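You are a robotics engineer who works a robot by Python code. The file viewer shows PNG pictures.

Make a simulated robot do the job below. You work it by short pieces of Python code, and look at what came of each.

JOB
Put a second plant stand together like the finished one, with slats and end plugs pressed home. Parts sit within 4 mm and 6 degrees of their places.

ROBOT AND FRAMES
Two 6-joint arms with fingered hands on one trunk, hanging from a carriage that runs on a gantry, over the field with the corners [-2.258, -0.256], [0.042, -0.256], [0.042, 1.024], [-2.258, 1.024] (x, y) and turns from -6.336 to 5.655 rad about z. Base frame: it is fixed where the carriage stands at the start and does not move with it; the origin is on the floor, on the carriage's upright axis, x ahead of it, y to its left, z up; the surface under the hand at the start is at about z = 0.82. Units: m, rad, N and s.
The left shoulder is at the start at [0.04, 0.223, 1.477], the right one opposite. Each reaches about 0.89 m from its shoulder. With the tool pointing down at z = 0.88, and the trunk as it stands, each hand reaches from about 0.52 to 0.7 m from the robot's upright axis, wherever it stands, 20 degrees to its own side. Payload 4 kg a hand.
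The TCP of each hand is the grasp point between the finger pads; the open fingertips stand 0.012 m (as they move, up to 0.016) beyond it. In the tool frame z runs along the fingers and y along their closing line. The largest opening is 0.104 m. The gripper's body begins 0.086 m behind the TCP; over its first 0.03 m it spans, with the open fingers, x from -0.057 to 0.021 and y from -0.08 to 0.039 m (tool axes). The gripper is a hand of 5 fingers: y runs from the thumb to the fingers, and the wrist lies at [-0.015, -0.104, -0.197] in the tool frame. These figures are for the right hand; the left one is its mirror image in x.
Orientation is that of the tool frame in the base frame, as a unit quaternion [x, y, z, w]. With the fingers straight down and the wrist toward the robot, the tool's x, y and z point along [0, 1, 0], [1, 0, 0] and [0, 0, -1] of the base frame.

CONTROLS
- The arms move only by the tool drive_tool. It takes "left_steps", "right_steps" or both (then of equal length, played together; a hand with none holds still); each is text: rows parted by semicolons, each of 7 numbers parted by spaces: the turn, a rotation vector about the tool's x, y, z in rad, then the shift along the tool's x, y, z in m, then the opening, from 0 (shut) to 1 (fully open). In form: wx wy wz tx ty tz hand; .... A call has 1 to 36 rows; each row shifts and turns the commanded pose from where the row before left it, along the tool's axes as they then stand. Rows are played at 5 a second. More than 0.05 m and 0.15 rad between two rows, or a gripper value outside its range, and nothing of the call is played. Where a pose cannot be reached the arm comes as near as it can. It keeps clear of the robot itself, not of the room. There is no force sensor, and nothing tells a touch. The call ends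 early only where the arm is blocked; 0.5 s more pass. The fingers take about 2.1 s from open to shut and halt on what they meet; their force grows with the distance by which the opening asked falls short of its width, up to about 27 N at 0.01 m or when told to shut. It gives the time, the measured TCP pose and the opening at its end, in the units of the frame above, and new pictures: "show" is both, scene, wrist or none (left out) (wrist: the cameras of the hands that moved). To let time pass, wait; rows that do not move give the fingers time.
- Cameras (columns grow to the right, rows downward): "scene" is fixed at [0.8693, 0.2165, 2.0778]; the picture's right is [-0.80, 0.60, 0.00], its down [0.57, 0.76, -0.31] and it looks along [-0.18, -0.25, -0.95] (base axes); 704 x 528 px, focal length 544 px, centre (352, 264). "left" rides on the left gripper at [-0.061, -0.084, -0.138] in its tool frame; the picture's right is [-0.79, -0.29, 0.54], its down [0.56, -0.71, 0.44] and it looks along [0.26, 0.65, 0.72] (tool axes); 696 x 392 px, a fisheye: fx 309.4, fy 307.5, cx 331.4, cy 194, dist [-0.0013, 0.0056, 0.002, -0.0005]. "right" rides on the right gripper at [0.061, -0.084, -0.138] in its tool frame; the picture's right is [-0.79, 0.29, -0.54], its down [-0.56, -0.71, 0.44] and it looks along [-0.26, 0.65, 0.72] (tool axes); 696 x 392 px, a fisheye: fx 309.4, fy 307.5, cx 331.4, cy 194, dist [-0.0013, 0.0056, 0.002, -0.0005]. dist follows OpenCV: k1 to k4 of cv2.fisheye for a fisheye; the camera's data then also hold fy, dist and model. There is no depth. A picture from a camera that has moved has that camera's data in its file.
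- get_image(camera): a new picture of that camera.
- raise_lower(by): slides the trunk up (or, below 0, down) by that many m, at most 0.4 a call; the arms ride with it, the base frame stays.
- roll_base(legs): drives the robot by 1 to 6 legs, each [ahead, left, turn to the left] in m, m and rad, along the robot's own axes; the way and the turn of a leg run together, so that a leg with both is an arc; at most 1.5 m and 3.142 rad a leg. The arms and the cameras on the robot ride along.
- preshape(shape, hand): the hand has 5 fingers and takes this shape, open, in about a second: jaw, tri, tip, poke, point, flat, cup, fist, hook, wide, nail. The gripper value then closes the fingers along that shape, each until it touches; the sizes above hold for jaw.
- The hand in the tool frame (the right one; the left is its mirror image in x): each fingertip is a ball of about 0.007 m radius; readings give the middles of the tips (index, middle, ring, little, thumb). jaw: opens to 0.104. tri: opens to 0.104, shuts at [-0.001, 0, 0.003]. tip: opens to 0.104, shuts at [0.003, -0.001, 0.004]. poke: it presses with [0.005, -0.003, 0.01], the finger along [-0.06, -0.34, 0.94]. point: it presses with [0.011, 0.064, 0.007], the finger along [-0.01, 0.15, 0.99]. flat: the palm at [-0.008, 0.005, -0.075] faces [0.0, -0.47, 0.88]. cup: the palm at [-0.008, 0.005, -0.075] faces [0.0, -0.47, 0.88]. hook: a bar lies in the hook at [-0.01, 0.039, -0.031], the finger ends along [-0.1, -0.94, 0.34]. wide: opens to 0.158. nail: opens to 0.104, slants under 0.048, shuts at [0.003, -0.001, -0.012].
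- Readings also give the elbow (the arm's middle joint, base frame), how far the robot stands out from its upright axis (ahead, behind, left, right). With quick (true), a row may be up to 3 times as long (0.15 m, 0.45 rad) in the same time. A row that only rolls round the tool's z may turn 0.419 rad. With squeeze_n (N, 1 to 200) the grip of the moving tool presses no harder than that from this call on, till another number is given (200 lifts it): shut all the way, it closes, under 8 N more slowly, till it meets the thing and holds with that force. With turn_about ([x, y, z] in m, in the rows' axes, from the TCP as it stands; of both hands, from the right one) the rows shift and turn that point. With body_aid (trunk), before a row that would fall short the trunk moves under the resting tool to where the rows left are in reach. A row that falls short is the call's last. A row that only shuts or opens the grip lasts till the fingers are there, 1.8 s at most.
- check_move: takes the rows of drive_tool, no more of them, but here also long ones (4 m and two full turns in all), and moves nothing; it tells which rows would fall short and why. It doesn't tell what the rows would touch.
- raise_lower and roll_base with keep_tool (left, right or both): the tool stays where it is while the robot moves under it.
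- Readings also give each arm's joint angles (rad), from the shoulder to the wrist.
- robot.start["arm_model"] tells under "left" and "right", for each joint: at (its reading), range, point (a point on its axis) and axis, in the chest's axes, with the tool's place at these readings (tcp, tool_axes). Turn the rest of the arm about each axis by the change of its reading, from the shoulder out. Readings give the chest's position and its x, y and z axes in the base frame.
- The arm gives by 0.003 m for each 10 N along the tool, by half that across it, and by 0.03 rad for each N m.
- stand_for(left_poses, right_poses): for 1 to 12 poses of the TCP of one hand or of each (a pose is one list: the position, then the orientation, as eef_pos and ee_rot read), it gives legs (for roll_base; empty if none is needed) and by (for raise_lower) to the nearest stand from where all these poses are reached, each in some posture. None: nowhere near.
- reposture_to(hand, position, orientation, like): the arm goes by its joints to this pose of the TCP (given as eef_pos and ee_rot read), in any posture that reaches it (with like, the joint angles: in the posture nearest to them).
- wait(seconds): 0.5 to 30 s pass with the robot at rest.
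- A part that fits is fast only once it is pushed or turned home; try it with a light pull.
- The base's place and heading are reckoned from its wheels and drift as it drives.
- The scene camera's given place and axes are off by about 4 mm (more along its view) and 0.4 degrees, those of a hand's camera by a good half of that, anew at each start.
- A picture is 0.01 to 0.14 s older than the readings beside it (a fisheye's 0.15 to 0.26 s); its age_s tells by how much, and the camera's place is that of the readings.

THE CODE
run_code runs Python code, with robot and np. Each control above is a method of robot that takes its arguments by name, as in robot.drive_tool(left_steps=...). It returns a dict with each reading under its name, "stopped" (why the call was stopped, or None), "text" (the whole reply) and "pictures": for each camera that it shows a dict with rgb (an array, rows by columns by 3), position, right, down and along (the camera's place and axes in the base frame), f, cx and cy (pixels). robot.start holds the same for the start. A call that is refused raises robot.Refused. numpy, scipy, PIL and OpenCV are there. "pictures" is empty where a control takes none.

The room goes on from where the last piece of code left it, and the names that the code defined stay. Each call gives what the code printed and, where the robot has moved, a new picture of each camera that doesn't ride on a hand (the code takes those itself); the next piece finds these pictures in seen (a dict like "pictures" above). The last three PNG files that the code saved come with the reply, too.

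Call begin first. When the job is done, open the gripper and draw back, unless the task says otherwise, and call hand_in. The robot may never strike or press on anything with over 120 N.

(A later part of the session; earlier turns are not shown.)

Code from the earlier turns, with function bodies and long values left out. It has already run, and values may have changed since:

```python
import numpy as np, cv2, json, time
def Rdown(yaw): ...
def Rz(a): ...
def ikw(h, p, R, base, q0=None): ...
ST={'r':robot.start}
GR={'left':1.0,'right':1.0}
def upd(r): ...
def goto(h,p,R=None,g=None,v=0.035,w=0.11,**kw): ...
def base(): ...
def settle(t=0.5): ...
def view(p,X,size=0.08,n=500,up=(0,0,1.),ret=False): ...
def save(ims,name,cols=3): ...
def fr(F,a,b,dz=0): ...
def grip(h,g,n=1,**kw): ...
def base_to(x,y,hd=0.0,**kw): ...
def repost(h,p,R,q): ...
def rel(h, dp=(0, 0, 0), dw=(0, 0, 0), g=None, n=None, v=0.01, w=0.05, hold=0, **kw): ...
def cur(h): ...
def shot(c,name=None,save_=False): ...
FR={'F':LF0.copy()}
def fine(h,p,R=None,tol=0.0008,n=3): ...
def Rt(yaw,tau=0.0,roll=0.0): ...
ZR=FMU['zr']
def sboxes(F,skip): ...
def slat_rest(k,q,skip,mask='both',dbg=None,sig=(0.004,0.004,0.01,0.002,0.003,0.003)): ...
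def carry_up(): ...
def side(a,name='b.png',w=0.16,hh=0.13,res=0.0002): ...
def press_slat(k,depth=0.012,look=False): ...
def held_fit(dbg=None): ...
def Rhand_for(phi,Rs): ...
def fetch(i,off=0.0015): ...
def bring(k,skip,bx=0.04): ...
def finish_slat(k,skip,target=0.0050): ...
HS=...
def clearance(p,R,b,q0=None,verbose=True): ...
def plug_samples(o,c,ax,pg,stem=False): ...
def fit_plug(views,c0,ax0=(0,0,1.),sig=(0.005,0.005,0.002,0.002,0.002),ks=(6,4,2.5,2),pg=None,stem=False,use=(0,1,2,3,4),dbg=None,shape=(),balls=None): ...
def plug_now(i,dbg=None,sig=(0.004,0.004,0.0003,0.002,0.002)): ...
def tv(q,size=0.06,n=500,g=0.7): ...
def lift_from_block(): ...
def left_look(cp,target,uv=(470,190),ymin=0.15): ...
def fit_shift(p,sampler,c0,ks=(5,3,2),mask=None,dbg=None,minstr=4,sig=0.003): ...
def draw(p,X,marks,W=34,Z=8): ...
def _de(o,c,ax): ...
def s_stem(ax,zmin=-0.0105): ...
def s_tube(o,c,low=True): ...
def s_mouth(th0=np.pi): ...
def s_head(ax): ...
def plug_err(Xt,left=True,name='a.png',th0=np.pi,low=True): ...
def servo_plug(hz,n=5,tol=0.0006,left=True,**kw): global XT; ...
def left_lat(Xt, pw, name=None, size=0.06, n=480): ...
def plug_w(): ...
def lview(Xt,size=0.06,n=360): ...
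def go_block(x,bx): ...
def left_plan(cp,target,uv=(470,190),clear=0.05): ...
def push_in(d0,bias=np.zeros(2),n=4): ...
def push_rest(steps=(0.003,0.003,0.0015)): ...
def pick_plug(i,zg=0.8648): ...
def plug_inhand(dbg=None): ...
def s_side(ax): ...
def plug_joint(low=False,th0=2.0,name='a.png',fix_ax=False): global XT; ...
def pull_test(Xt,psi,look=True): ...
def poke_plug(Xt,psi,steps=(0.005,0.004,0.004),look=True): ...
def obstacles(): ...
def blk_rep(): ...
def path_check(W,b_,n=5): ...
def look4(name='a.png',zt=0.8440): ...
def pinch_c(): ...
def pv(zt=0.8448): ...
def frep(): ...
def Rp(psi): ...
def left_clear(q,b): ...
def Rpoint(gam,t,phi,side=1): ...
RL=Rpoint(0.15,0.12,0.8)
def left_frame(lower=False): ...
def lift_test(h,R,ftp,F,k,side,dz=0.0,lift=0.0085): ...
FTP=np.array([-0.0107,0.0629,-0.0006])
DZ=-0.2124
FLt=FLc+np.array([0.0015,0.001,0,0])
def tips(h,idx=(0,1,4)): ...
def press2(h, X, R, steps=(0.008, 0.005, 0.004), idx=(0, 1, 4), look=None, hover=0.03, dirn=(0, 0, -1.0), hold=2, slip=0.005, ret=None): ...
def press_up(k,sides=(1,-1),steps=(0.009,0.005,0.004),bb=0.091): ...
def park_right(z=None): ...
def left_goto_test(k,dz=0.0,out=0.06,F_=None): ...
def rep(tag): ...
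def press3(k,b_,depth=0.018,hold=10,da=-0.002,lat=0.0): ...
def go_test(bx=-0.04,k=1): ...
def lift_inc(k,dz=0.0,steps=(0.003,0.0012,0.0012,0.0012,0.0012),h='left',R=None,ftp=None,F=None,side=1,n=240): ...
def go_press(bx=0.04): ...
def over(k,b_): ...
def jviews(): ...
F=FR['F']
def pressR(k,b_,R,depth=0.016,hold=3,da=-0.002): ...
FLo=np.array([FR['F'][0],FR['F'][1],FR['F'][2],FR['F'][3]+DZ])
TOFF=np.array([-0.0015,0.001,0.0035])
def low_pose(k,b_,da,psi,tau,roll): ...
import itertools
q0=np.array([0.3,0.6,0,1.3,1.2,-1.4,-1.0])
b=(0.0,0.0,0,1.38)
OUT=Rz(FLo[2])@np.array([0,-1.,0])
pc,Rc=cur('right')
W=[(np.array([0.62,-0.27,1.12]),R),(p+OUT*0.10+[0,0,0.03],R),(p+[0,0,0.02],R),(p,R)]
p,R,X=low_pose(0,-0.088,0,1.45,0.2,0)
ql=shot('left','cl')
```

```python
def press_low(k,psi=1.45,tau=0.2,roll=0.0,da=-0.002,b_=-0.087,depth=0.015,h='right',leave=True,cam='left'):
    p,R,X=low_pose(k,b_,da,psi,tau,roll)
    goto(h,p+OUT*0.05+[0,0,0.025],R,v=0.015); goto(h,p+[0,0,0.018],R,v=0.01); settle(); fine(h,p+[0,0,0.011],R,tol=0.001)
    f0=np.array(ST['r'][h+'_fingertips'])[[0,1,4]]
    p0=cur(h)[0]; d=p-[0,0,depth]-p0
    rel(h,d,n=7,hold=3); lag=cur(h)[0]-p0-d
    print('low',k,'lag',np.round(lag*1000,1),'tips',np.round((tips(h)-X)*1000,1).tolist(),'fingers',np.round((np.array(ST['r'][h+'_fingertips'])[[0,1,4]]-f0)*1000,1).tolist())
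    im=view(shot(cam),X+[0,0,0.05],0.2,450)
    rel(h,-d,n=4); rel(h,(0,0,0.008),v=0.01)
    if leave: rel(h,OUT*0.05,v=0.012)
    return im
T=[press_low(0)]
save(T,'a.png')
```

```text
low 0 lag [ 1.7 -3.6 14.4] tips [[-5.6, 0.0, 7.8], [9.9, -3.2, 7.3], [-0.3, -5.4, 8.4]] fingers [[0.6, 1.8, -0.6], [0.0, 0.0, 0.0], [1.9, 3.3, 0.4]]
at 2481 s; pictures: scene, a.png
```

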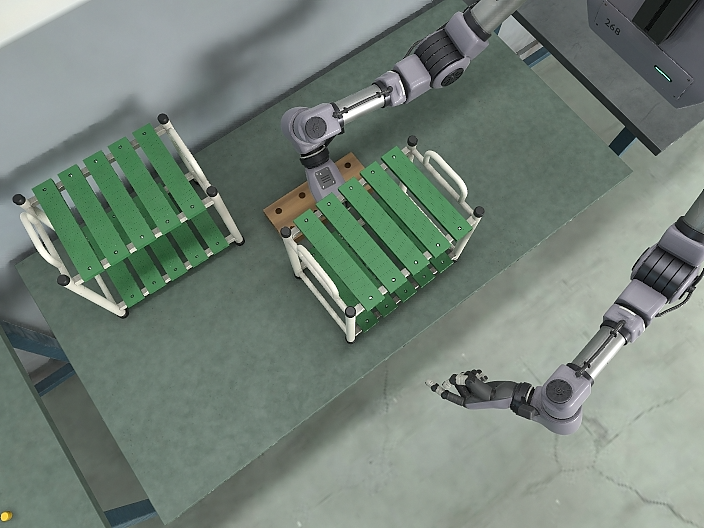

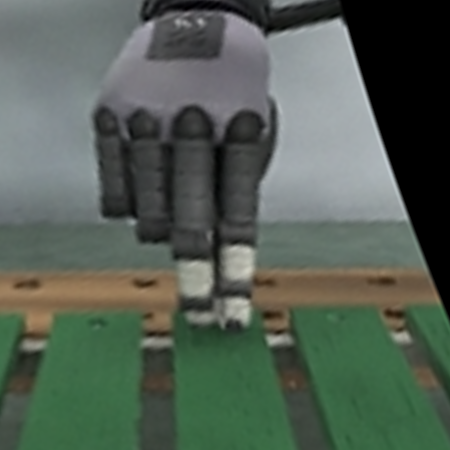

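```python
X=fr(FLt,0,0.1165+0.06,ZR+DZ-0.0105); p=X-RL@FTP
print(np.round(ikw('left',p,RL,base(),np.array(ST['r']['left_joint angles']))[0],2))
goto('left',p+[0,0.03,0.02],RL,v=0.02); goto('left',p,RL,v=0.02)
T=lift_inc(0,dz=DZ,steps=(0.0035,)+(0.0008,)*5,n=200)
left_goto_test(1,dz=DZ,out=0.03)
T+=lift_inc(1,dz=DZ,steps=(0.0035,)+(0.0008,)*5,n=200)
save(T,'a.png',7)
```

```text
[ 0.15  0.11  0.    1.42  1.18 -1.1   0.91]
goto off by [-0.0029 -0.002   0.0015] 0.00445779391057157
goto off by [ 0.0028 -0.0004  0.001 ] 0.00881054109600878
slat 0 tip z [0.7, 3.2, 4.1, 4.1, 4.3, 4.9, 8.1] asked [4.2 5.  5.8 6.6 7.4 8.2]
slat 1 tip z [-0.2, 4.3, 4.8, 4.9, 6.6, 6.3, 8.7] asked [3.3 4.1 4.9 5.7 6.5 7.3]
at 2516 s; pictures: scene, a.png
```

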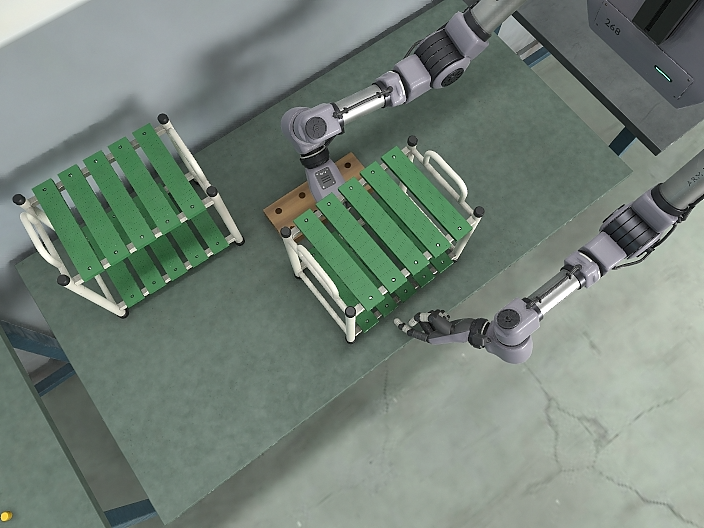

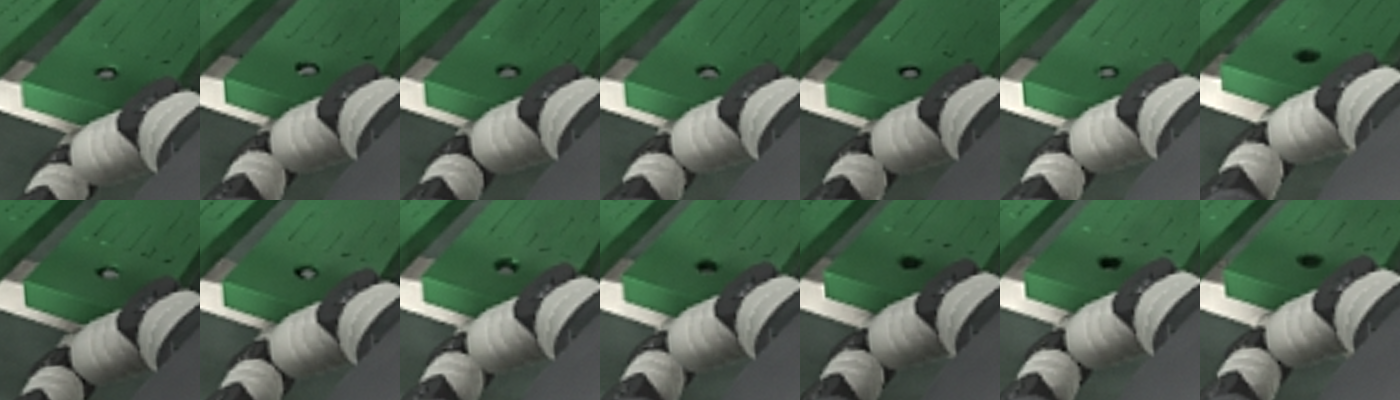

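```python
rel('left',(0,0.08,0.0),v=0.02); goto('left',(0.56,0.22,0.96),RL,v=0.02)
T=[press_low(0,depth=0.016),press_low(-1,depth=0.016)]
p,R,X=low_pose(-2,-0.087,0.0,1.45,0.2,0.1); path_check([cur('right'),(p+OUT*0.05+[0,0,0.025],R),(p+[0,0,0.018],R)],base())
T.append(press_low(-2,roll=0.1,da=0.0,depth=0.016))
p,R,X=low_pose(0,-0.087,0.0,1.45,0.2,0.0); goto('right',p+OUT*0.06+[0,0,0.025],R,v=0.02)
base_to(0.04,0.0,0.0); print(base())
T.append(press_low(1,psi=1.4,depth=0.016))
p,R,X=low_pose(2,-0.087,-0.008,1.6,0.2,-0.42)
p1,R1,_=low_pose(1,-0.087,0.01,1.6,0.2,-0.42)
path_check([cur('right'),(p1+OUT*0.06+[0,0,0.025],R),(p+OUT*0.05+[0,0,0.025],R),(p+[0,0,0.018],R),(p,R)],base(),n=7)
save(T,'a.png',4)
```

```text
goto off by [-0.0005 -0.0027  0.0025] 0.0023776830525204453
low 0 lag [ 0.9 -2.  15.2] tips [[-6.2, 3.2, 6.1], [9.1, -1.6, 7.2], [0.5, -3.1, 8.8]] fingers [[0.5, 1.7, 0.9], [0.0, 0.0, 0.0], [-0.1, 2.6, -0.2]]
low -1 lag [ 3.5 -0.6 17. ] tips [[-3.2, 4.6, 7.6], [11.7, -0.2, 9.0], [2.7, -2.8, 9.6]] fingers [[0.4, 1.6, 0.9], [0.0, 0.0, 0.0], [-0.1, -0.2, 0.4]]
  err 0.0000 marg 0.25 sv 0.113 q [ 0.32  0.24  0.    1.54  1.1  -1.76 -1.22] elbow [ 0.17 -0.3   1.07] [('idx', 25, 4), ('palm2', 37, 2), ('mid', 46, 4)]
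   min clearance 0.025
  err 0.0000 marg 0.25 sv 0.122 q [ 0.31  0.11  0.    1.57  0.98 -1.76 -1.2 ] elbow [ 0.17 -0.26  1.06] [('palm', 25, 4), ('palm2', 29, 4), ('flange', 31, 2)]
   min clearance 0.024
low -2 lag [-1.8 -0.4 15.2] tips [[-8.6, 3.8, 6.1], [7.4, 0.1, 7.2], [-3.4, -1.9, 8.3]] fingers [[-0.4, 0.4, 0.8], [-0.8, 0.2, -0.8], [0.8, 1.0, 1.1]]
(0.041, 0.0003, np.float64(-0.004599967555078586), 1.381)
low 1 lag [-1.2  1.1 15.2] tips [[-7.8, 5.8, 5.6], [7.2, 1.0, 6.4], [-1.8, -0.8, 9.9]] fingers [[0.0, 0.0, 0.0], [0.0, 0.0, 0.0], [0.0, 0.7, -1.5]]
  err 0.0000 marg 0.58 sv 0.089 q [ 0.52  0.19  0.    1.21  1.05 -1.42 -1.76] elbow [ 0.27 -0.29  1.1 ] [('palm2', 38, 2), ('palm', 56, 2), ('idx', 59, 0)]
   min clearance 0.037
  err 0.0000 marg 0.55 sv 0.065 q [ 0.68  0.15  0.    0.96  1.01 -1.37 -1.85] elbow [ 0.32 -0.27  1.14] [('little', 22, 7), ('ring', 30, 7), ('palm2', 34, 2)]
   min clearance 0.022
  err 0.0000 marg 0.45 sv 0.072 q [ 0.65  0.05  0.    1.    0.93 -1.34 -1.81] elbow [ 0.31 -0.24  1.13] [('little', 16, 7), ('little2', 17, 7), ('fore', 25, 4)]
   min clearance 0.014
  err 0.0000 marg 0.45 sv 0.063 q [ 0.67  0.05  0.    0.91  0.94 -1.3  -1.87] elbow [ 0.32 -0.24  1.13] [('little', 16, 7), ('little2', 17, 7), ('fore', 24, 4)]
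   min clearance 0.016
at 2564 s; pictures: scene, a.png
```

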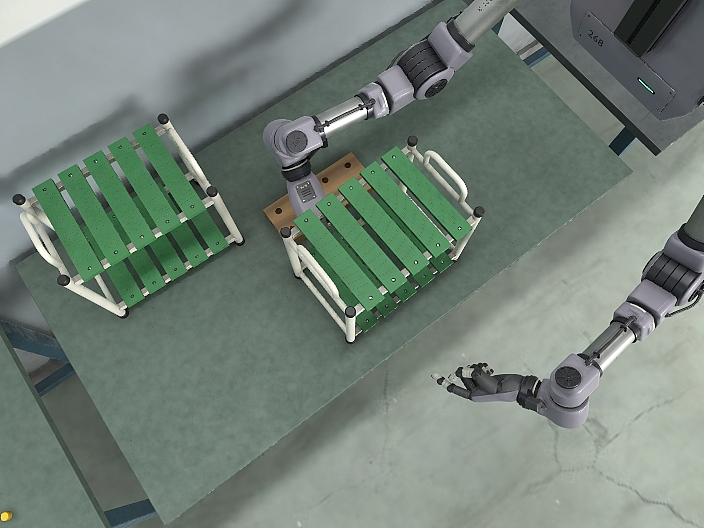

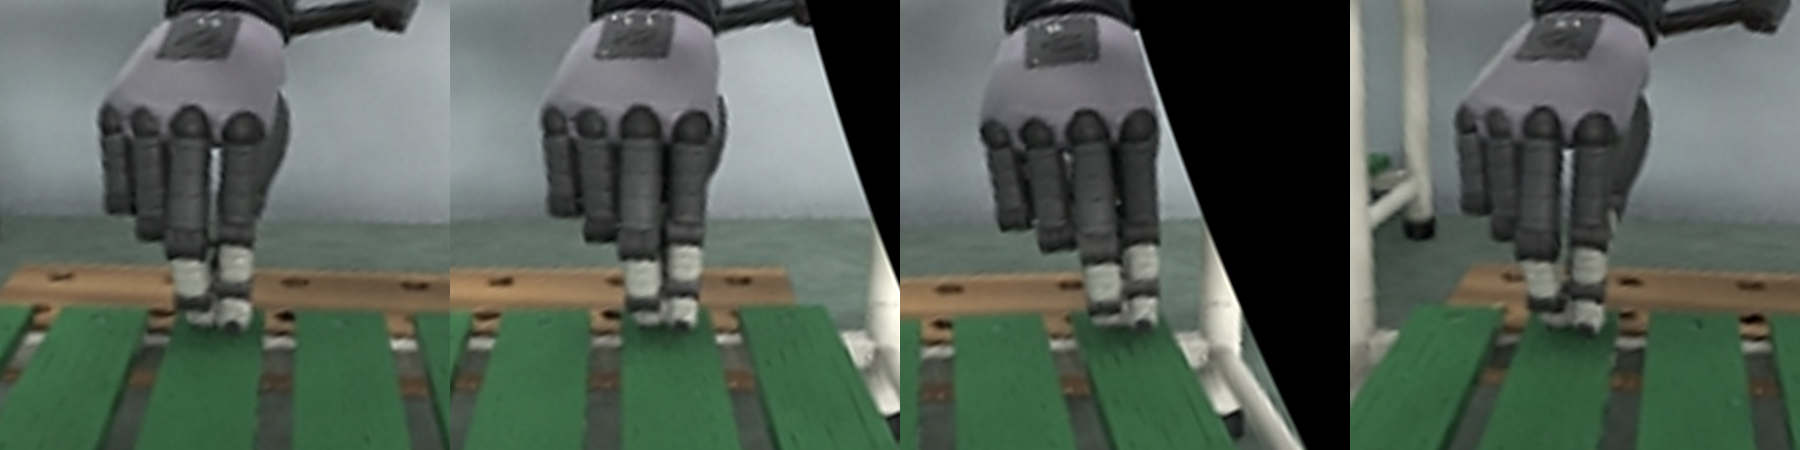

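```python
goto('right',p1+OUT*0.06+[0,0,0.025],R,v=0.015)
p,R,X=low_pose(2,-0.087,-0.007,1.6,0.2,-0.42)
goto('right',p+OUT*0.05+[0,0,0.025],R,v=0.012); settle()
a=view(shot('left'),X+[0,0,0.05],0.2,600)
goto('right',p+[0,0,0.018],R,v=0.008); settle()
print(np.round((tips('right')-X)*1000,1))
save([a,view(shot('left'),X+[0,0,0.05],0.2,600),view(shot('right'),X+[0,0,0.02],0.16,600)],'a.png',3)
```

```text
[[-7.1  5.5 20.7]
 [ 6.6  2.3 27.8]
 [-3.4 -0.  25.9]]
at 2569 s; pictures: scene, a.png
```

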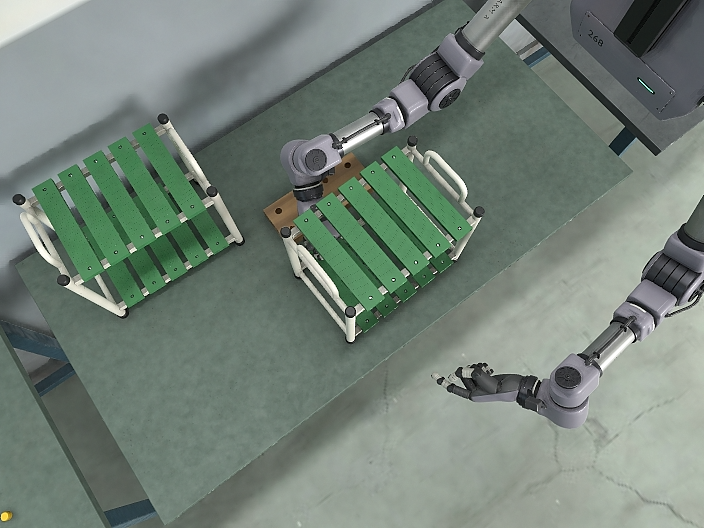

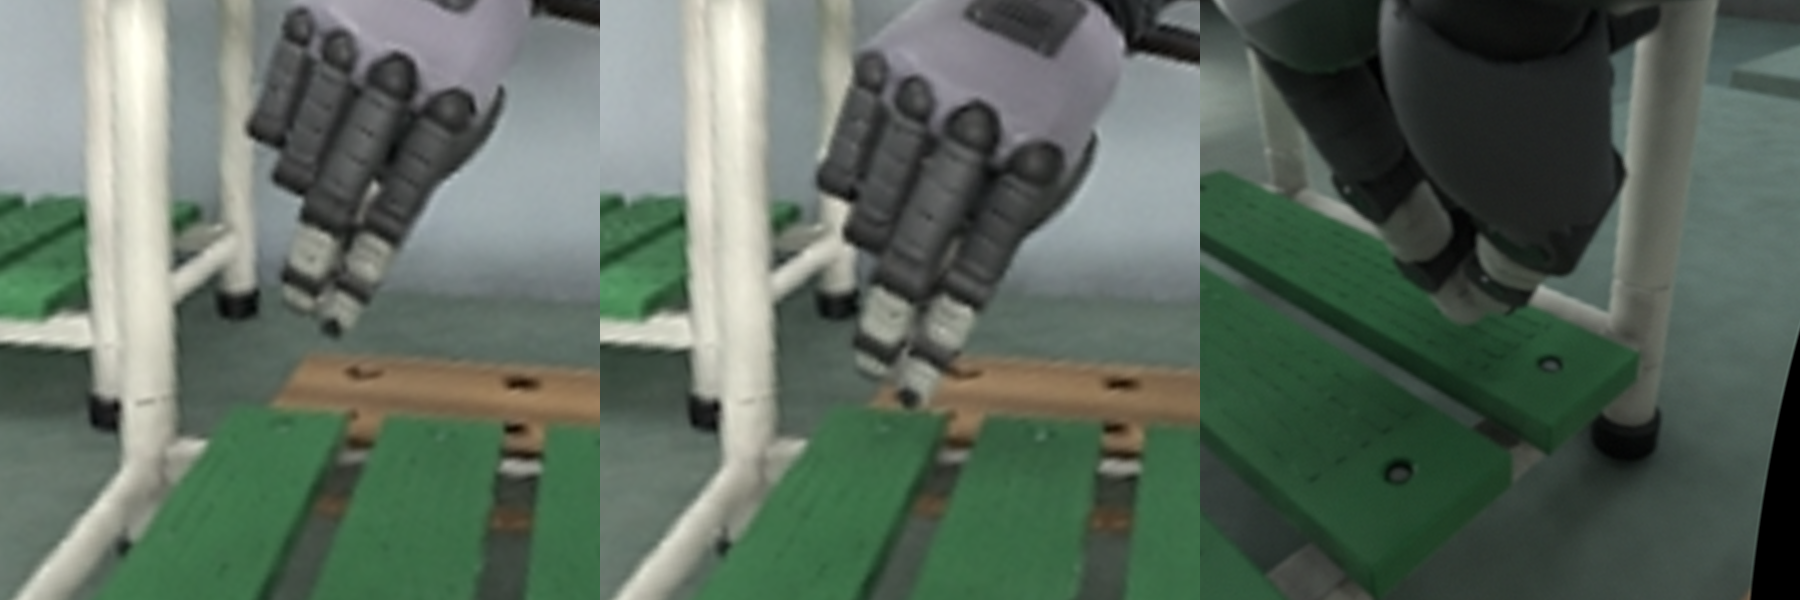

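```python
im=press_low(2,psi=1.6,tau=0.2,roll=-0.42,da=-0.005,depth=0.014)
X=fr(FLt,2*0.056,0.1165+0.06,ZR+DZ-0.0105); p=X-RL@FTP
q,err,marg,sv,pts=ikw('left',p,RL,base(),np.array(ST['r']['left_joint angles'])); print(np.round(q,2),err,marg,sv); assert err<1e-3
goto('left',p+[0,0.03,0.02],RL,v=0.02); goto('left',p,RL,v=0.02)
T=lift_inc(2,dz=DZ,steps=(0.0035,)+(0.0008,)*5,n=200)
save(T,'a.png',7); save([im],'b.png')
```

```text
goto off by [ 0.0019 -0.0002  0.0029] 0.006343697458362068
low 2 lag [-0.5  2.2 17.9] tips [[-7.2, 4.9, 8.8], [7.0, 2.9, 14.5], [-2.2, 0.1, 13.1]] fingers [[-0.1, -0.9, -1.5], [0.0, 0.0, 0.0], [-0.8, -0.4, -0.2]]
[ 0.41  0.1   0.    1.06  1.22 -1.08  0.79] 4.54218138065467e-06 0.5062510444111648 0.0638865249772845
slat 2 tip z [-0.1, 3.3, 2.8, 3.4, 5.1, 5.6, 8.5] asked [3.4 4.2 5.  5.8 6.6 7.4]
at 2599 s; pictures: scene, a.png, b.png
```

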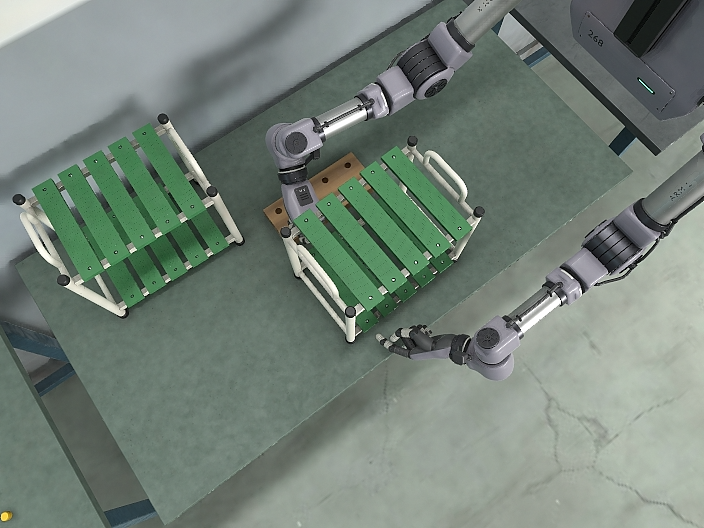

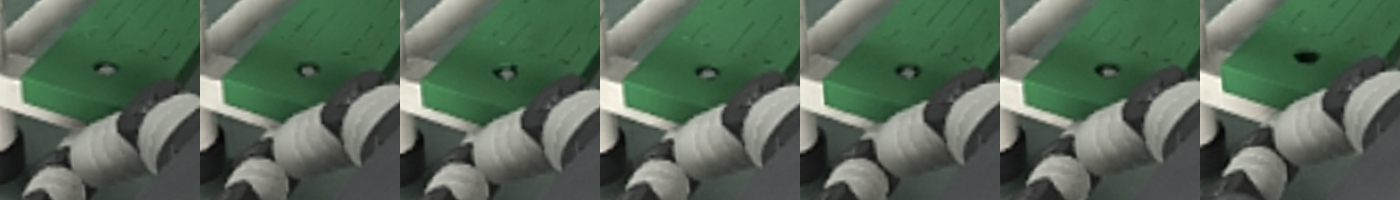

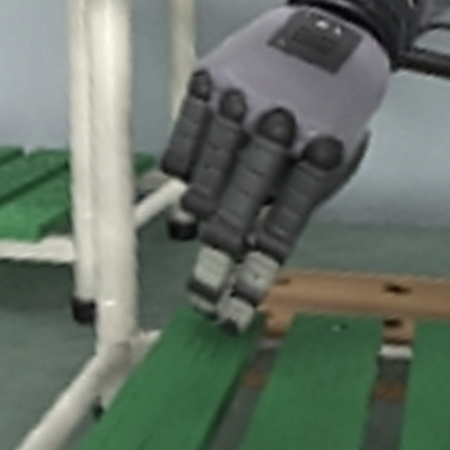

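```python
rel('left',(0,0.01,0),v=0.01)
im=press_low(2,psi=1.6,tau=0.2,roll=-0.42,da=-0.005,depth=0.014)
p1,R1,_=low_pose(1,-0.087,0.0,1.6,0.2,-0.42); goto('right',p1+OUT*0.06+[0,0,0.025],R1,v=0.015)
p,R,X=low_pose(0,-0.087,0.0,1.45,0.2,0.0); goto('right',p+OUT*0.11+[0,0,0.04],R,v=0.02)
LS=(0.0035,0.001,0.001); T=[]
for k in (2,1,0):
    left_goto_test(k,dz=DZ,out=0.03); T+=lift_inc(k,dz=DZ,steps=LS,n=200)
rel('left',(0,0.05,0),v=0.02); base_to(-0.06,-0.03,0.0); print(base(),cur('right')[0])
for k in (-1,-2):
    left_goto_test(k,dz=DZ,out=0.035); T+=lift_inc(k,dz=DZ,steps=LS,n=200)
save([T[i*4+j] for j in range(4) for i in range(5)],'a.png',5)
```

```text
low 2 lag [ 0.4  0.7 18.3] tips [[-6.7, 6.2, 8.5], [7.9, 1.4, 14.8], [-1.6, -0.1, 12.9]] fingers [[0.0, 0.0, 0.0], [0.0, 0.0, 0.0], [0.0, 0.0, 0.0]]
slat 2 tip z [2.6, 3.1, 3.9, 3.7] asked [6.1 7.1 8.1]
slat 1 tip z [-0.4, 3.1, 3.7, 5.0] asked [3.1 4.1 5.1]
slat 0 tip z [1.4, 3.8, 5.0, 5.9] asked [4.9 5.9 6.9]
(-0.0623, -0.0301, np.float64(-0.004599967555078586), 1.3822) [ 0.4852 -0.2947  0.9325]
slat -1 tip z [-0.4, 3.5, 4.3, 5.4] asked [3.1 4.1 5.1]
slat -2 tip z [0.9, 3.7, 5.2, 8.3] asked [4.4 5.4 6.4]
at 2679 s; pictures: scene, a.png
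```

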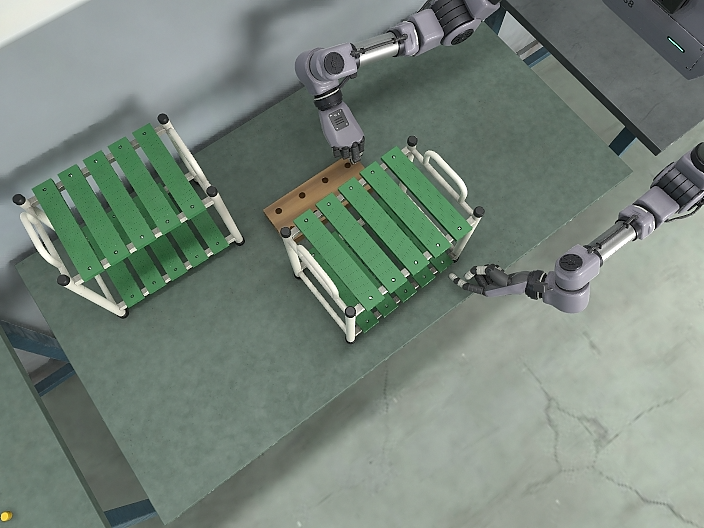

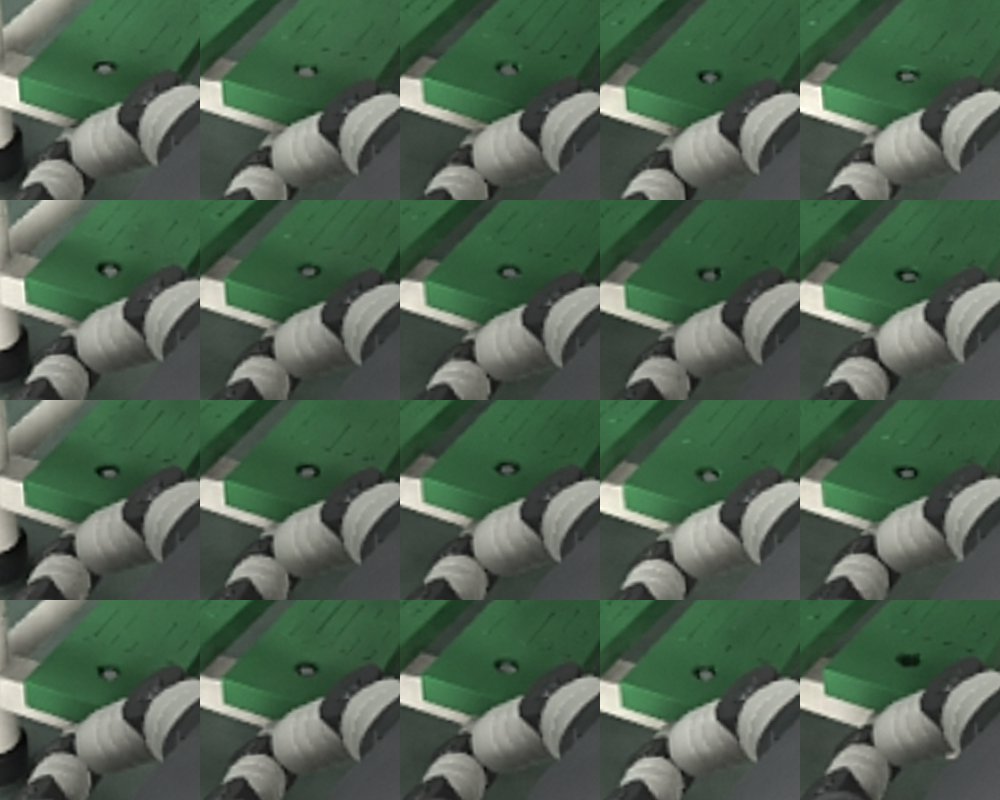

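```python
rel('left',(0,0.09,0.0),v=0.02); rel('left',(0.06,0.03,0.06),v=0.02)
base_to(0.0,0.0,0.0)
im=press_low(-2,roll=0.1,da=0.0,depth=0.016)
p,R=cur('right'); goto('right',p+OUT*0.08+[0,0,0.03],R,v=0.02)
goto('right',(0.48,-0.30,1.0),Rdown(0.25),v=0.02); print(np.round(ST['r']['right_joint angles'],2))
MX=np.array([-1,1,1.])
def clearL(p,R,b,q0,verbose=True):
    q,err,marg,sv,pts=ikw('left',p,R,b,q0)
    S_=[(n,np.array(p)+R@(np.array(v)*MX),r) for n,v,r in HS]+[('wrist',pts[4],0.07)]
    S_+=[('fore',pts[2]+(pts[4]-pts[2])*t,0.052) for t in np.linspace(0,0.85,8)]+[('elbow',pts[2],0.07)]
    best={}; OB=obstacles()
    for n,c,r in S_:
        for j,(C,Rb,hh) in enumerate(OB):
            d=np.linalg.norm(np.maximum(np.abs((c-C)@Rb)-hh,0))-r
            if d<best.get(n,(9,))[0]: best[n]=(d,j)
    w=sorted(best.items(),key=lambda t:t[1][0])[:3]
    if verbose: print('  err %.4f marg %.2f sv %.3f q %s'%(err,marg,sv,np.round(q,2)),[(n,round(d*1000),j) for n,(d,j) in w])
    return q,err,marg,w[0][1][0]
FLl=FLt+[0,0,0,DZ]
def low_poseL(k,da,psi,tau,roll,b_=0.087):
    R=Rt(-psi+0.07,tau,-roll); X=fr(FLl,k*0.056+da,b_,ZR+0.0102)
    return X+[0,0,0.007]-R@(TOFF*MX),R,X
PARL={-2:(0.0,1.45,0.2,0.1),-1:(-0.002,1.45,0.2,0),0:(-0.002,1.45,0.2,0),1:(-0.002,1.4,0.2,0),2:(-0.005,1.6,0.2,-0.42)}
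q0L=np.array([0.5,0.06,0,1.2,0.9,-1.6,-1.4])*[1,1,1,1,1,1,1]
print(np.round(ST['r']['left_joint angles'],2))
for k,par in PARL.items():
    p,R,X=low_poseL(k,*par); b=(0.0 if k<1 else 0.04,-0.125,0,1.38); print(k); clearL(p+[0,0,0.018],R,b,q0L); clearL(p-OUT*0.05+[0,0,0.025],R,b,q0L)
p,R=cur('right'); print('right parked'); clearance(p+[0,-0.125,0],R,(0,-0.125,0,1.38)); clearance(p+[0.04,-0.125,0],R,(0.04,-0.125,0,1.38))
```

```text
low -2 lag [ 1.7 -0.5 15.2] tips [[-5.6, 5.3, 7.2], [10.5, 0.1, 8.4], [0.8, -2.5, 8.9]] fingers [[0.0, 0.0, 0.0], [-0.2, 0.7, -2.6], [-0.2, -1.1, -0.6]]
[ 0.09  0.25  0.    2.09  0.36 -1.52 -0.09]
[ 0.19  0.39  0.    1.48  1.42 -1.17  1.  ]
-2
  err 0.0000 marg 0.29 sv 0.125 q [ 0.26  0.06  0.    1.64  0.92 -1.72 -1.14] [('palm', 25, 5), ('flange', 30, 2), ('palm2', 30, 5)]
  err 0.0000 marg 0.30 sv 0.124 q [ 0.26  0.21  0.    1.64  1.07 -1.71 -1.13] [('idx', 25, 5), ('palm2', 36, 2), ('mid', 46, 5)]
-1
  err 0.0000 marg 0.38 sv 0.118 q [ 0.36  0.05  0.    1.49  0.87 -1.62 -1.23] [('palm', 26, 2), ('flange', 27, 2), ('palm2', 36, 3)]
  err 0.0000 marg 0.37 sv 0.114 q [ 0.37  0.17  0.    1.49  1.   -1.64 -1.24] [('palm2', 34, 2), ('palm', 48, 2), ('ring', 63, 0)]
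0
  err 0.0000 marg 0.44 sv 0.090 q [ 0.56  0.04  0.    1.19  0.87 -1.56 -1.32] [('palm', 26, 2), ('flange', 27, 2), ('palm2', 36, 3)]
  err 0.0000 marg 0.41 sv 0.087 q [ 0.57  0.15  0.    1.19  0.96 -1.59 -1.34] [('palm2', 34, 2), ('palm', 48, 2), ('ring', 63, 0)]
1
  err 0.0000 marg 0.44 sv 0.084 q [ 0.59  0.04  0.    1.13  0.86 -1.51 -1.31] [('palm', 26, 2), ('flange', 27, 2), ('palm2', 36, 3)]
  err 0.0000 marg 0.46 sv 0.081 q [ 0.6   0.14  0.    1.12  0.95 -1.54 -1.33] [('palm2', 34, 2), ('little', 45, 6), ('palm', 49, 2)]
2
  err 0.0000 marg 0.44 sv 0.083 q [ 0.59  0.04  0.    1.1   0.89 -1.3  -1.72] [('little', 13, 6), ('little2', 13, 6), ('palm2', 27, 6)]
  err 0.0000 marg 0.54 sv 0.080 q [ 0.6   0.14  0.    1.1   0.98 -1.34 -1.74] [('little', 18, 6), ('ring', 27, 6), ('palm2', 33, 2)]
right parked
  err 0.0000 marg 0.42 sv 0.084 q [ 0.08  0.26  0.    2.1   0.37 -1.52 -0.07] elbow [ 0.1  -0.44  1.05] [('wrist', 84, 20), ('fore', 106, 20), ('elbow', 112, 20)]
  err 0.0000 marg 0.42 sv 0.084 q [ 0.08  0.26  0.    2.1   0.37 -1.52 -0.07] elbow [ 0.14 -0.44  1.05] [('wrist', 84, 20), ('fore', 106, 20), ('elbow', 112, 20)]
at 2700 s; pictures: scene
```

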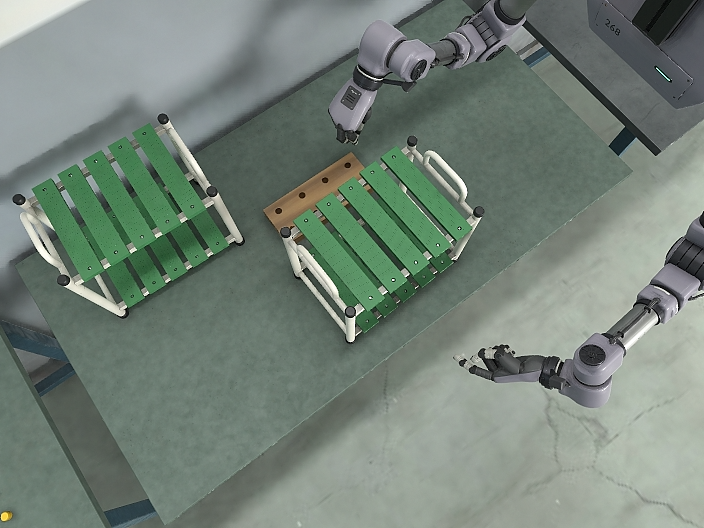

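```python
p,R,X=low_poseL(0,*PARL[0]); P_=np.array([0.56,0.29,0.97])
q,err,marg,d=clearL(P_,R,base(),q0L); assert err<1e-3
rel('left',(0,0.05,0.02),v=0.02)
repost('left',P_,R,q)
upd(robot.preshape(shape='tri',hand='left')); GR['left']=1.0; settle(1.0)
grip('left',0.0,squeeze_n=15,n=2); settle(1.0); print(np.round(ST['r']['left_fingertips'],4))
base_to(0.0,-0.125,0.0); print(base(),cur('left')[0],cur('right')[0])
goto('left',p-OUT*0.05+[0,0,0.025],R,v=0.015); settle()
ql=shot('left','cl'); im,P=view(ql,X,0.2,700,ret=True)
for k in (-1,0,1):
    c=fr(FLl,k*0.056,0.1,ZR+0.010); o=ql['position']; a=X-o; dd=np.linalg.norm(a); a/=dd; rt=np.cross(a,[0,0,1.]); rt/=np.linalg.norm(rt); dn=np.cross(a,rt)
    v=(c-o)*dd/((c-o)@a); cv2.circle(im,(int(350+v@rt/0.2*700),int(350+v@dn/0.2*700)),2,(255,0,0),-1)
save([im],'a.png')
```

```text
err 0.0000 marg 0.31 sv 0.087 q [ 0.56  0.38  0.    1.28  1.18 -1.7  -1.3 ] [('mid', 203, 2), ('idx', 211, 2), ('palm2', 212, 2)]
[[-0.0094  0.0384  0.0038]
 [ 0.01   -0.0003  0.0007]
 [ 0.0262 -0.0075 -0.0557]
 [ 0.042  -0.01   -0.0621]
 [-0.0017  0.0001  0.0024]]
(0.0007, -0.1292, np.float64(-0.004699965392792016), 1.3817) [0.561  0.1614 0.9704] [ 0.4796 -0.4293  0.9989]
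at 2718 s; pictures: scene, a.png
```

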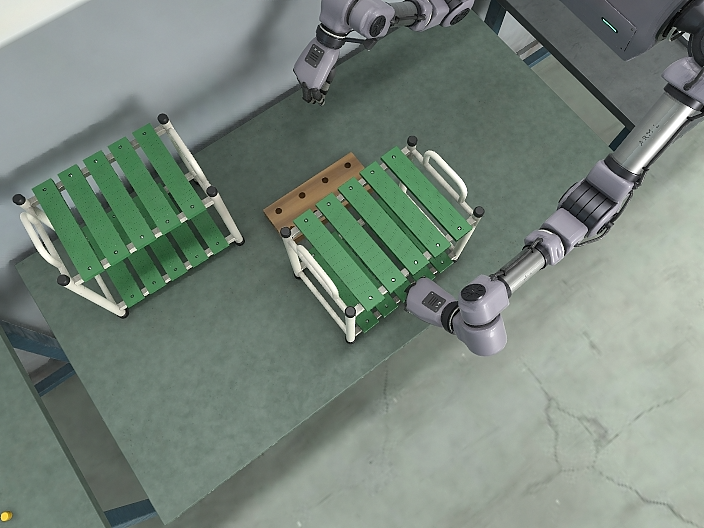

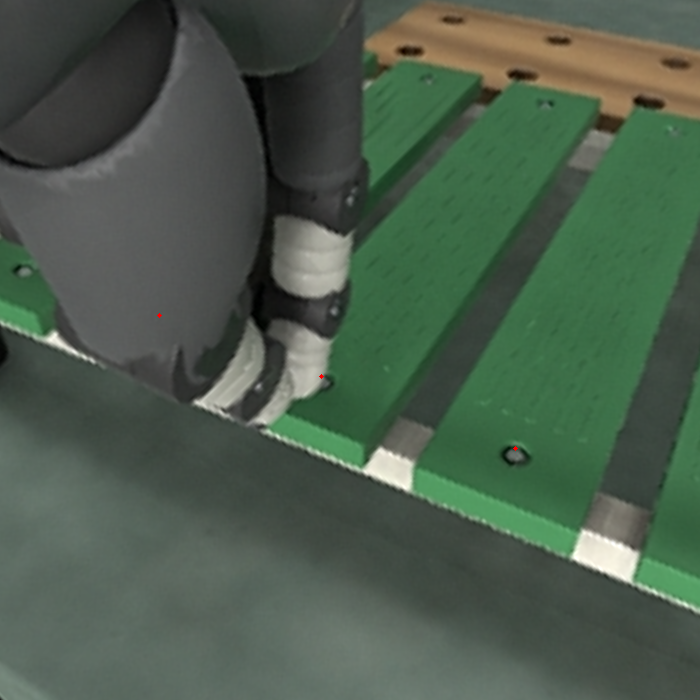

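```python
ft=np.array(ST['r']['left_fingertips']); print(np.round(ft,4))
if abs(ft[0,1])>0.008:
    goto('left',p-OUT*0.09+[0,0,0.04],R,v=0.015); grip('left',0.5,n=2); settle(1.0); grip('left',0.0,squeeze_n=15,n=2); settle(2.0)
    ft=np.array(ST['r']['left_fingertips']); print(np.round(ft,4))
assert abs(ft[0,1])<0.008
def press_lowL(k,depth=0.0155):
    h='left'; p,R,X=low_poseL(k,*PARL[k])
    goto(h,p-OUT*0.05+[0,0,0.025],R,v=0.015); goto(h,p+[0,0,0.018],R,v=0.01); settle(); fine(h,p+[0,0,0.011],R,tol=0.001)
    p0=cur(h)[0]; d=p-[0,0,depth]-p0
    rel(h,d,n=7,hold=3); lag=cur(h)[0]-p0-d
    print('low',k,'lag',np.round(lag*1000,1),'tips',np.round((tips(h)-X)*1000,1).tolist())
    im=view(shot(h),X+[0,0,0.01],0.14,400)
    rel(h,-d,n=4); rel(h,(0,0,0.008),v=0.01); rel(h,-OUT*0.05,v=0.012)
    return im
T=[press_lowL(k) for k in (0,-1,-2)]
save(T,'a.png',3)
```

```text
[[-0.0059  0.0073  0.0039]
 [ 0.0096 -0.0001  0.002 ]
 [ 0.0268 -0.0045 -0.0667]
 [ 0.0431 -0.0062 -0.0708]
 [-0.0011 -0.0007  0.0012]]
low 0 lag [ 2.1  2.5 15.3] tips [[-4.1, -7.6, 7.1], [9.0, 9.2, 8.3], [-2.1, 1.1, 9.3]]
low -1 lag [-1.  -0.9 14.7] tips [[-7.2, -11.1, 6.6], [7.3, 4.8, 8.3], [-3.6, -3.9, 9.1]]
goto off by [ 0.0012 -0.0026 -0.0019] 0.004309366794584837
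low -2 lag [ 0.7  2.  13.1] tips [[-5.6, -8.0, 5.7], [8.6, 8.2, 6.9], [-2.0, 1.6, 7.9]]
at 2749 s; pictures: scene, a.png
```

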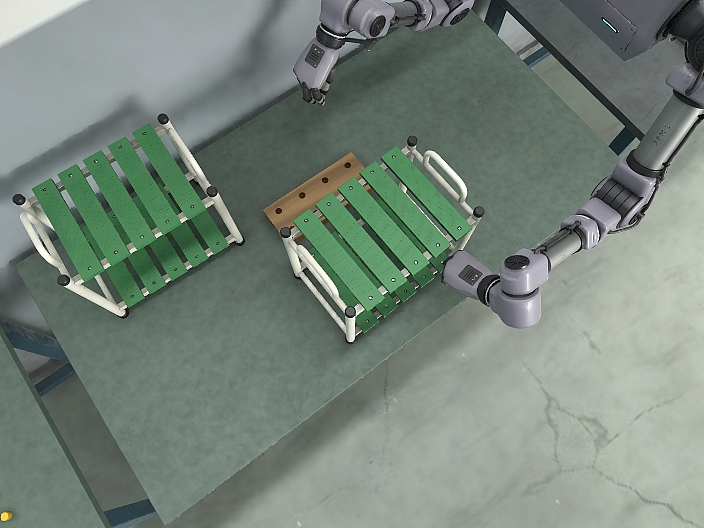

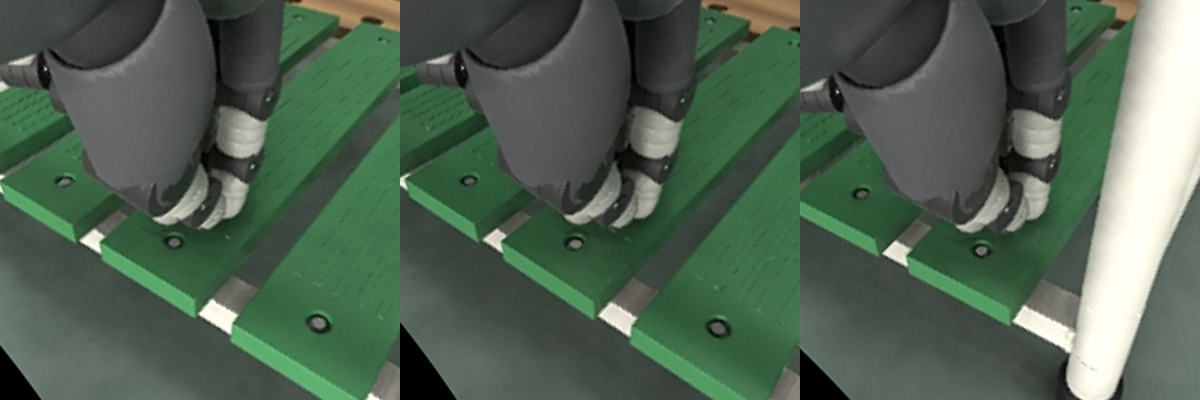

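```python
p,R,X=low_poseL(0,*PARL[0]); goto('left',p-OUT*0.06+[0,0,0.025],R,v=0.02)
base_to(0.04,-0.125,0.0); print(base())
T=[press_lowL(1)]
p1,R1,_=low_poseL(1,0.01,1.6,0.2,-0.42); goto('left',p1-OUT*0.06+[0,0,0.025],R1,v=0.015)
T.append(press_lowL(2,depth=0.0135))
goto('left',p1-OUT*0.07+[0,0,0.025],R1,v=0.015)
goto('left',(0.60,0.17,0.97),R,v=0.02)
save(T,'a.png',2)
```

```text
goto off by [-0.0017 -0.0009 -0.0024] 0.0068743447978073195
(0.039, -0.1252, np.float64(-0.006399912620814087), 1.3809)
low 1 lag [ 1.2 -0.6 13.5] tips [[-4.5, -11.1, 5.4], [8.4, 7.0, 7.4], [-1.7, -2.9, 8.0]]
low 2 lag [ 1.6 -1.  15.9] tips [[-4.9, -10.5, 7.7], [8.0, 5.7, 14.9], [-1.5, -2.1, 11.0]]
at 2778 s; pictures: scene, a.png
```

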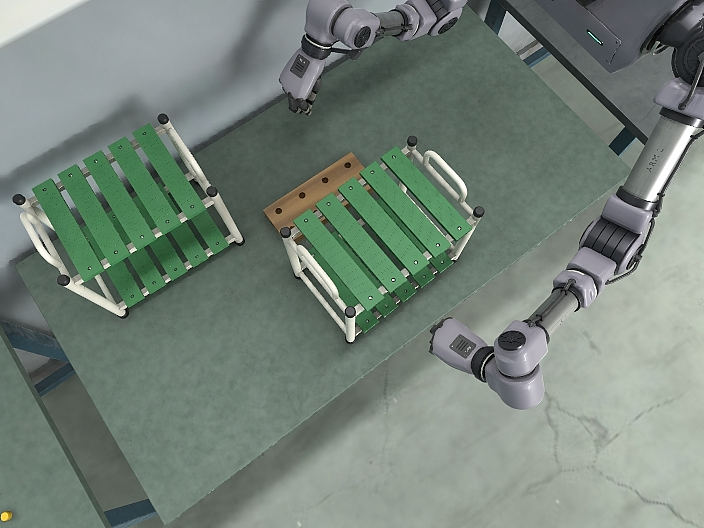

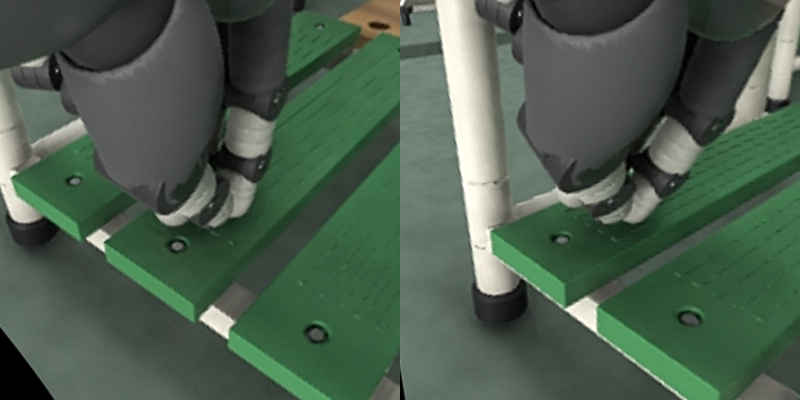

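```python
upd(robot.raise_lower(by=1.50-base()[3]))
p,R=cur('right'); goto('right',(p[0],p[1],1.24),Rdown(0.2),v=0.025)
base_to(0.04,0.275,0.0); print(base(),cur('right')[0],cur('left')[0])
LP=left_plan((0.60,0.26,1.17),fr(FLt,0,0,0.0),clear=0.08)
```

```text
(0.0396, 0.2782, np.float64(-0.0014999988750015187), 1.4995) [ 0.5193 -0.0209  1.2409] [0.5961 0.5764 1.0869]
cost 2.62 [ 0.84 -0.2   0.    0.45  1.28 -1.01 -0.63] tcp [0.654 0.173 1.067] cam [0.596 0.3   1.169] [521. 205.] clear 0.079 0.266 path 0.079
cost 2.62 [ 0.84 -0.2   0.    0.45  1.28 -1.01 -0.63] tcp [0.654 0.173 1.067] cam [0.596 0.3   1.169] [521. 205.] clear 0.079 0.266 path 0.079
cost 1.91 [ 0.94 -0.2   0.    0.45  1.63 -1.19 -1.84] tcp [0.688 0.144 1.169] cam [0.592 0.287 1.166] [527. 196.] clear 0.116 0.163 path 0.116
at 2785 s; pictures: scene
```

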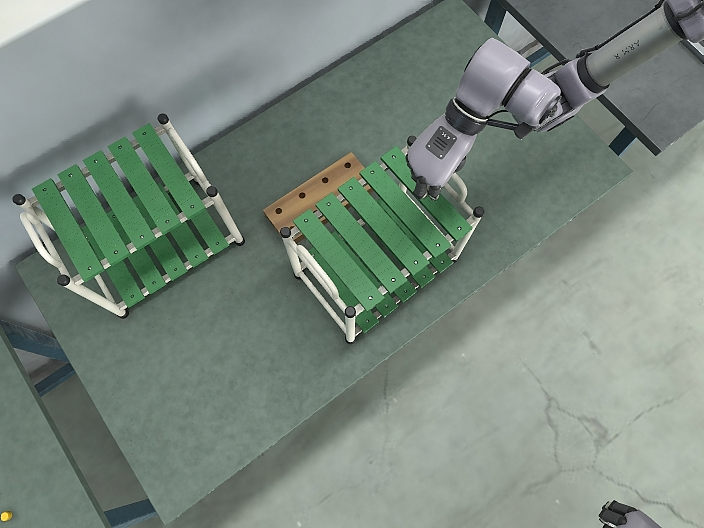

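```python
c_,q,p,R,pm=LP[0]; repost('left',p,R,q)
def push_handle(a,depth=0.013):
    F=FR['F']; R=Rdown(F[2]); X=fr(F,a,0,0.035); p=X+[0,0,0.004]
    goto('right',p+[0,0,0.07],R,g=0.35,v=0.025); settle(1.0); goto('right',p+[0,0,0.03],R,v=0.015); settle(); fine('right',p+[0,0,0.025],R,tol=0.001)
    rel('right',(0,0,-0.025),v=0.008); settle(); fine('right',p,R,tol=0.001,n=2)
    T=[view(shot('left'),X,0.12,400)]
    grip('right',0.0,squeeze_n=25,n=2); settle(); print('opening',ST['r']['right_opening'],np.round((cur('right')[0]-p)*1000,1))
    T.append(view(shot('left'),X,0.12,400))
    if not 0.004<ST['r']['right_opening']<0.016:
        grip('right',0.35); rel('right',(0,0,0.07),v=0.015); return T
    p0=cur('right')[0]; rel('right',(0,0,-depth),n=5,hold=3); mv=cur('right')[0]-p0; print('moved',np.round(mv*1000,1),'opening',ST['r']['right_opening'])
    T.append(view(shot('left'),X,0.12,400))
    rel('right',(0,0,max(0,depth+mv[2]-0.003)),n=3); grip('right',0.35,squeeze_n=15); settle(0.8); rel('right',(0,0,0.03),v=0.008); rel('right',(0,0,0.05),v=0.02); settle()
    T.append(view(shot('left'),X,0.12,400)); return T
X=fr(FR['F'],0.16,0,0.039); print(np.round(ikw('right',X,Rdown(F[2]),base(),np.array(ST['r']['right_joint angles']))[:1],2),ikw('right',X+[0,0,0.07],Rdown(F[2]),base(),np.array(ST['r']['right_joint angles']))[1:4])
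T=push_handle(0.16); save(T,'a.png',4)
```

```text
[[ 0.77  0.14  0.    1.1   0.17 -1.23 -0.11]] (np.float64(1.7076571862355991e-06), np.float64(0.552066838066148), np.float64(0.10637860794046856))
goto off by [-0.0028 -0.0025  0.0014] 0.0055808728683140844
opening 0.0064 [0.7 0.5 0.8]
moved [ 3.8  1.  -1.7] opening 0.0071
at 2809 s; pictures: scene, a.png
```

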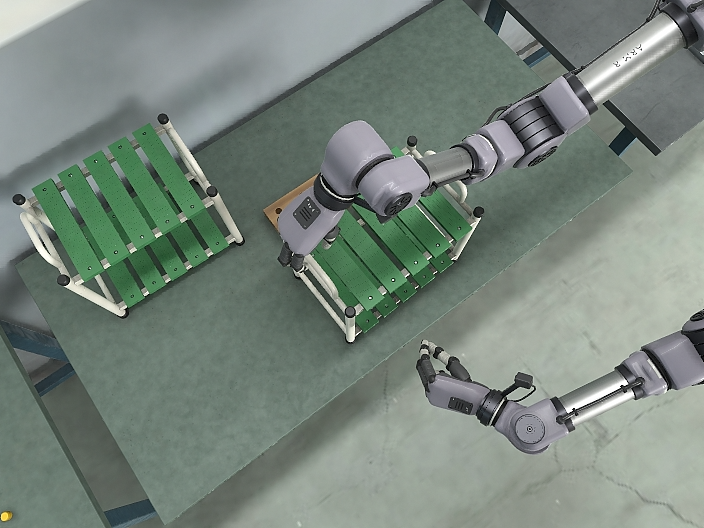

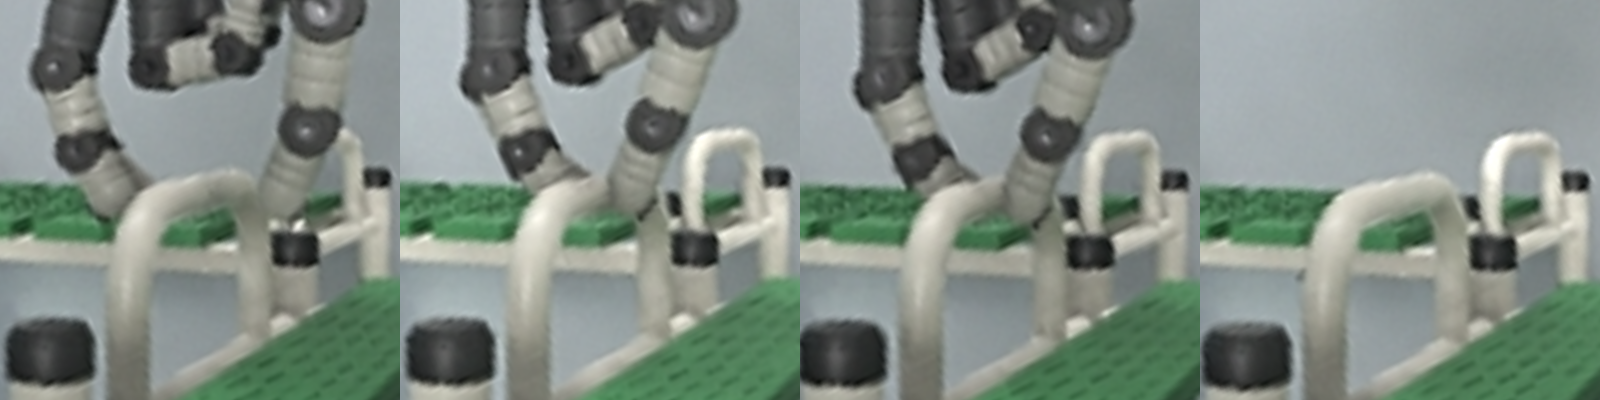

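```python
F=FR['F']; goto('right',fr(F,-0.04,0,0.12),Rdown(F[2]),v=0.025)
base_to(-0.08,0.275,0.0); print(base(),cur('right')[0])
T=push_handle(-0.16,depth=0.014); save(T,'a.png',4)
grip('right',0.0,squeeze_n=15,n=2); settle(1.5); print(np.round(ST['r']['right_fingertips'],4))
goto('right',fr(F,-0.112,0.083,0.11),Rdown(F[2]),v=0.02)
base_to(-0.04,0.275,0.0)
R=Rdown(F[2])
def up_both(k,order=(1,-1)):
    for s in order:
        p=cur('right')[0]; X=fr(F,k*0.056-0.002,0.083 if s>0 else -0.088,ZR+0.0102)
        goto('right',np.r_[X[:2],max(p[2],X[2]+0.085)],R,v=0.025)
        pressR(k,0.083 if s>0 else -0.088,R,depth=0.0165)
up_both(-2)
```

```text
goto off by [ 0.0004 -0.0022 -0.0026] 0.004304560077319912
(-0.0805, 0.274, np.float64(-0.0030999900697239245), 1.4991) [ 0.4243 -0.077   1.2167]
opening 0.0071 [0.1 0.1 1.3]
moved [ 2.6 -0.8 -2.1] opening 0.0077
[[ 0.0058  0.0043  0.0039]
 [-0.0104  0.0013  0.0019]
 [-0.0271 -0.0037 -0.0666]
 [-0.043  -0.0069 -0.0702]
 [ 0.     -0.004   0.0015]]
slat -2 b 0.083 lag [ 4.3 -3.3 17.4]
goto off by [ 0.0002  0.0031 -0.0008] 0.005536173151463491
slat -2 b -0.088 lag [ 4.7 -0.3 17. ]
at 2857 s; pictures: scene, a.png
```

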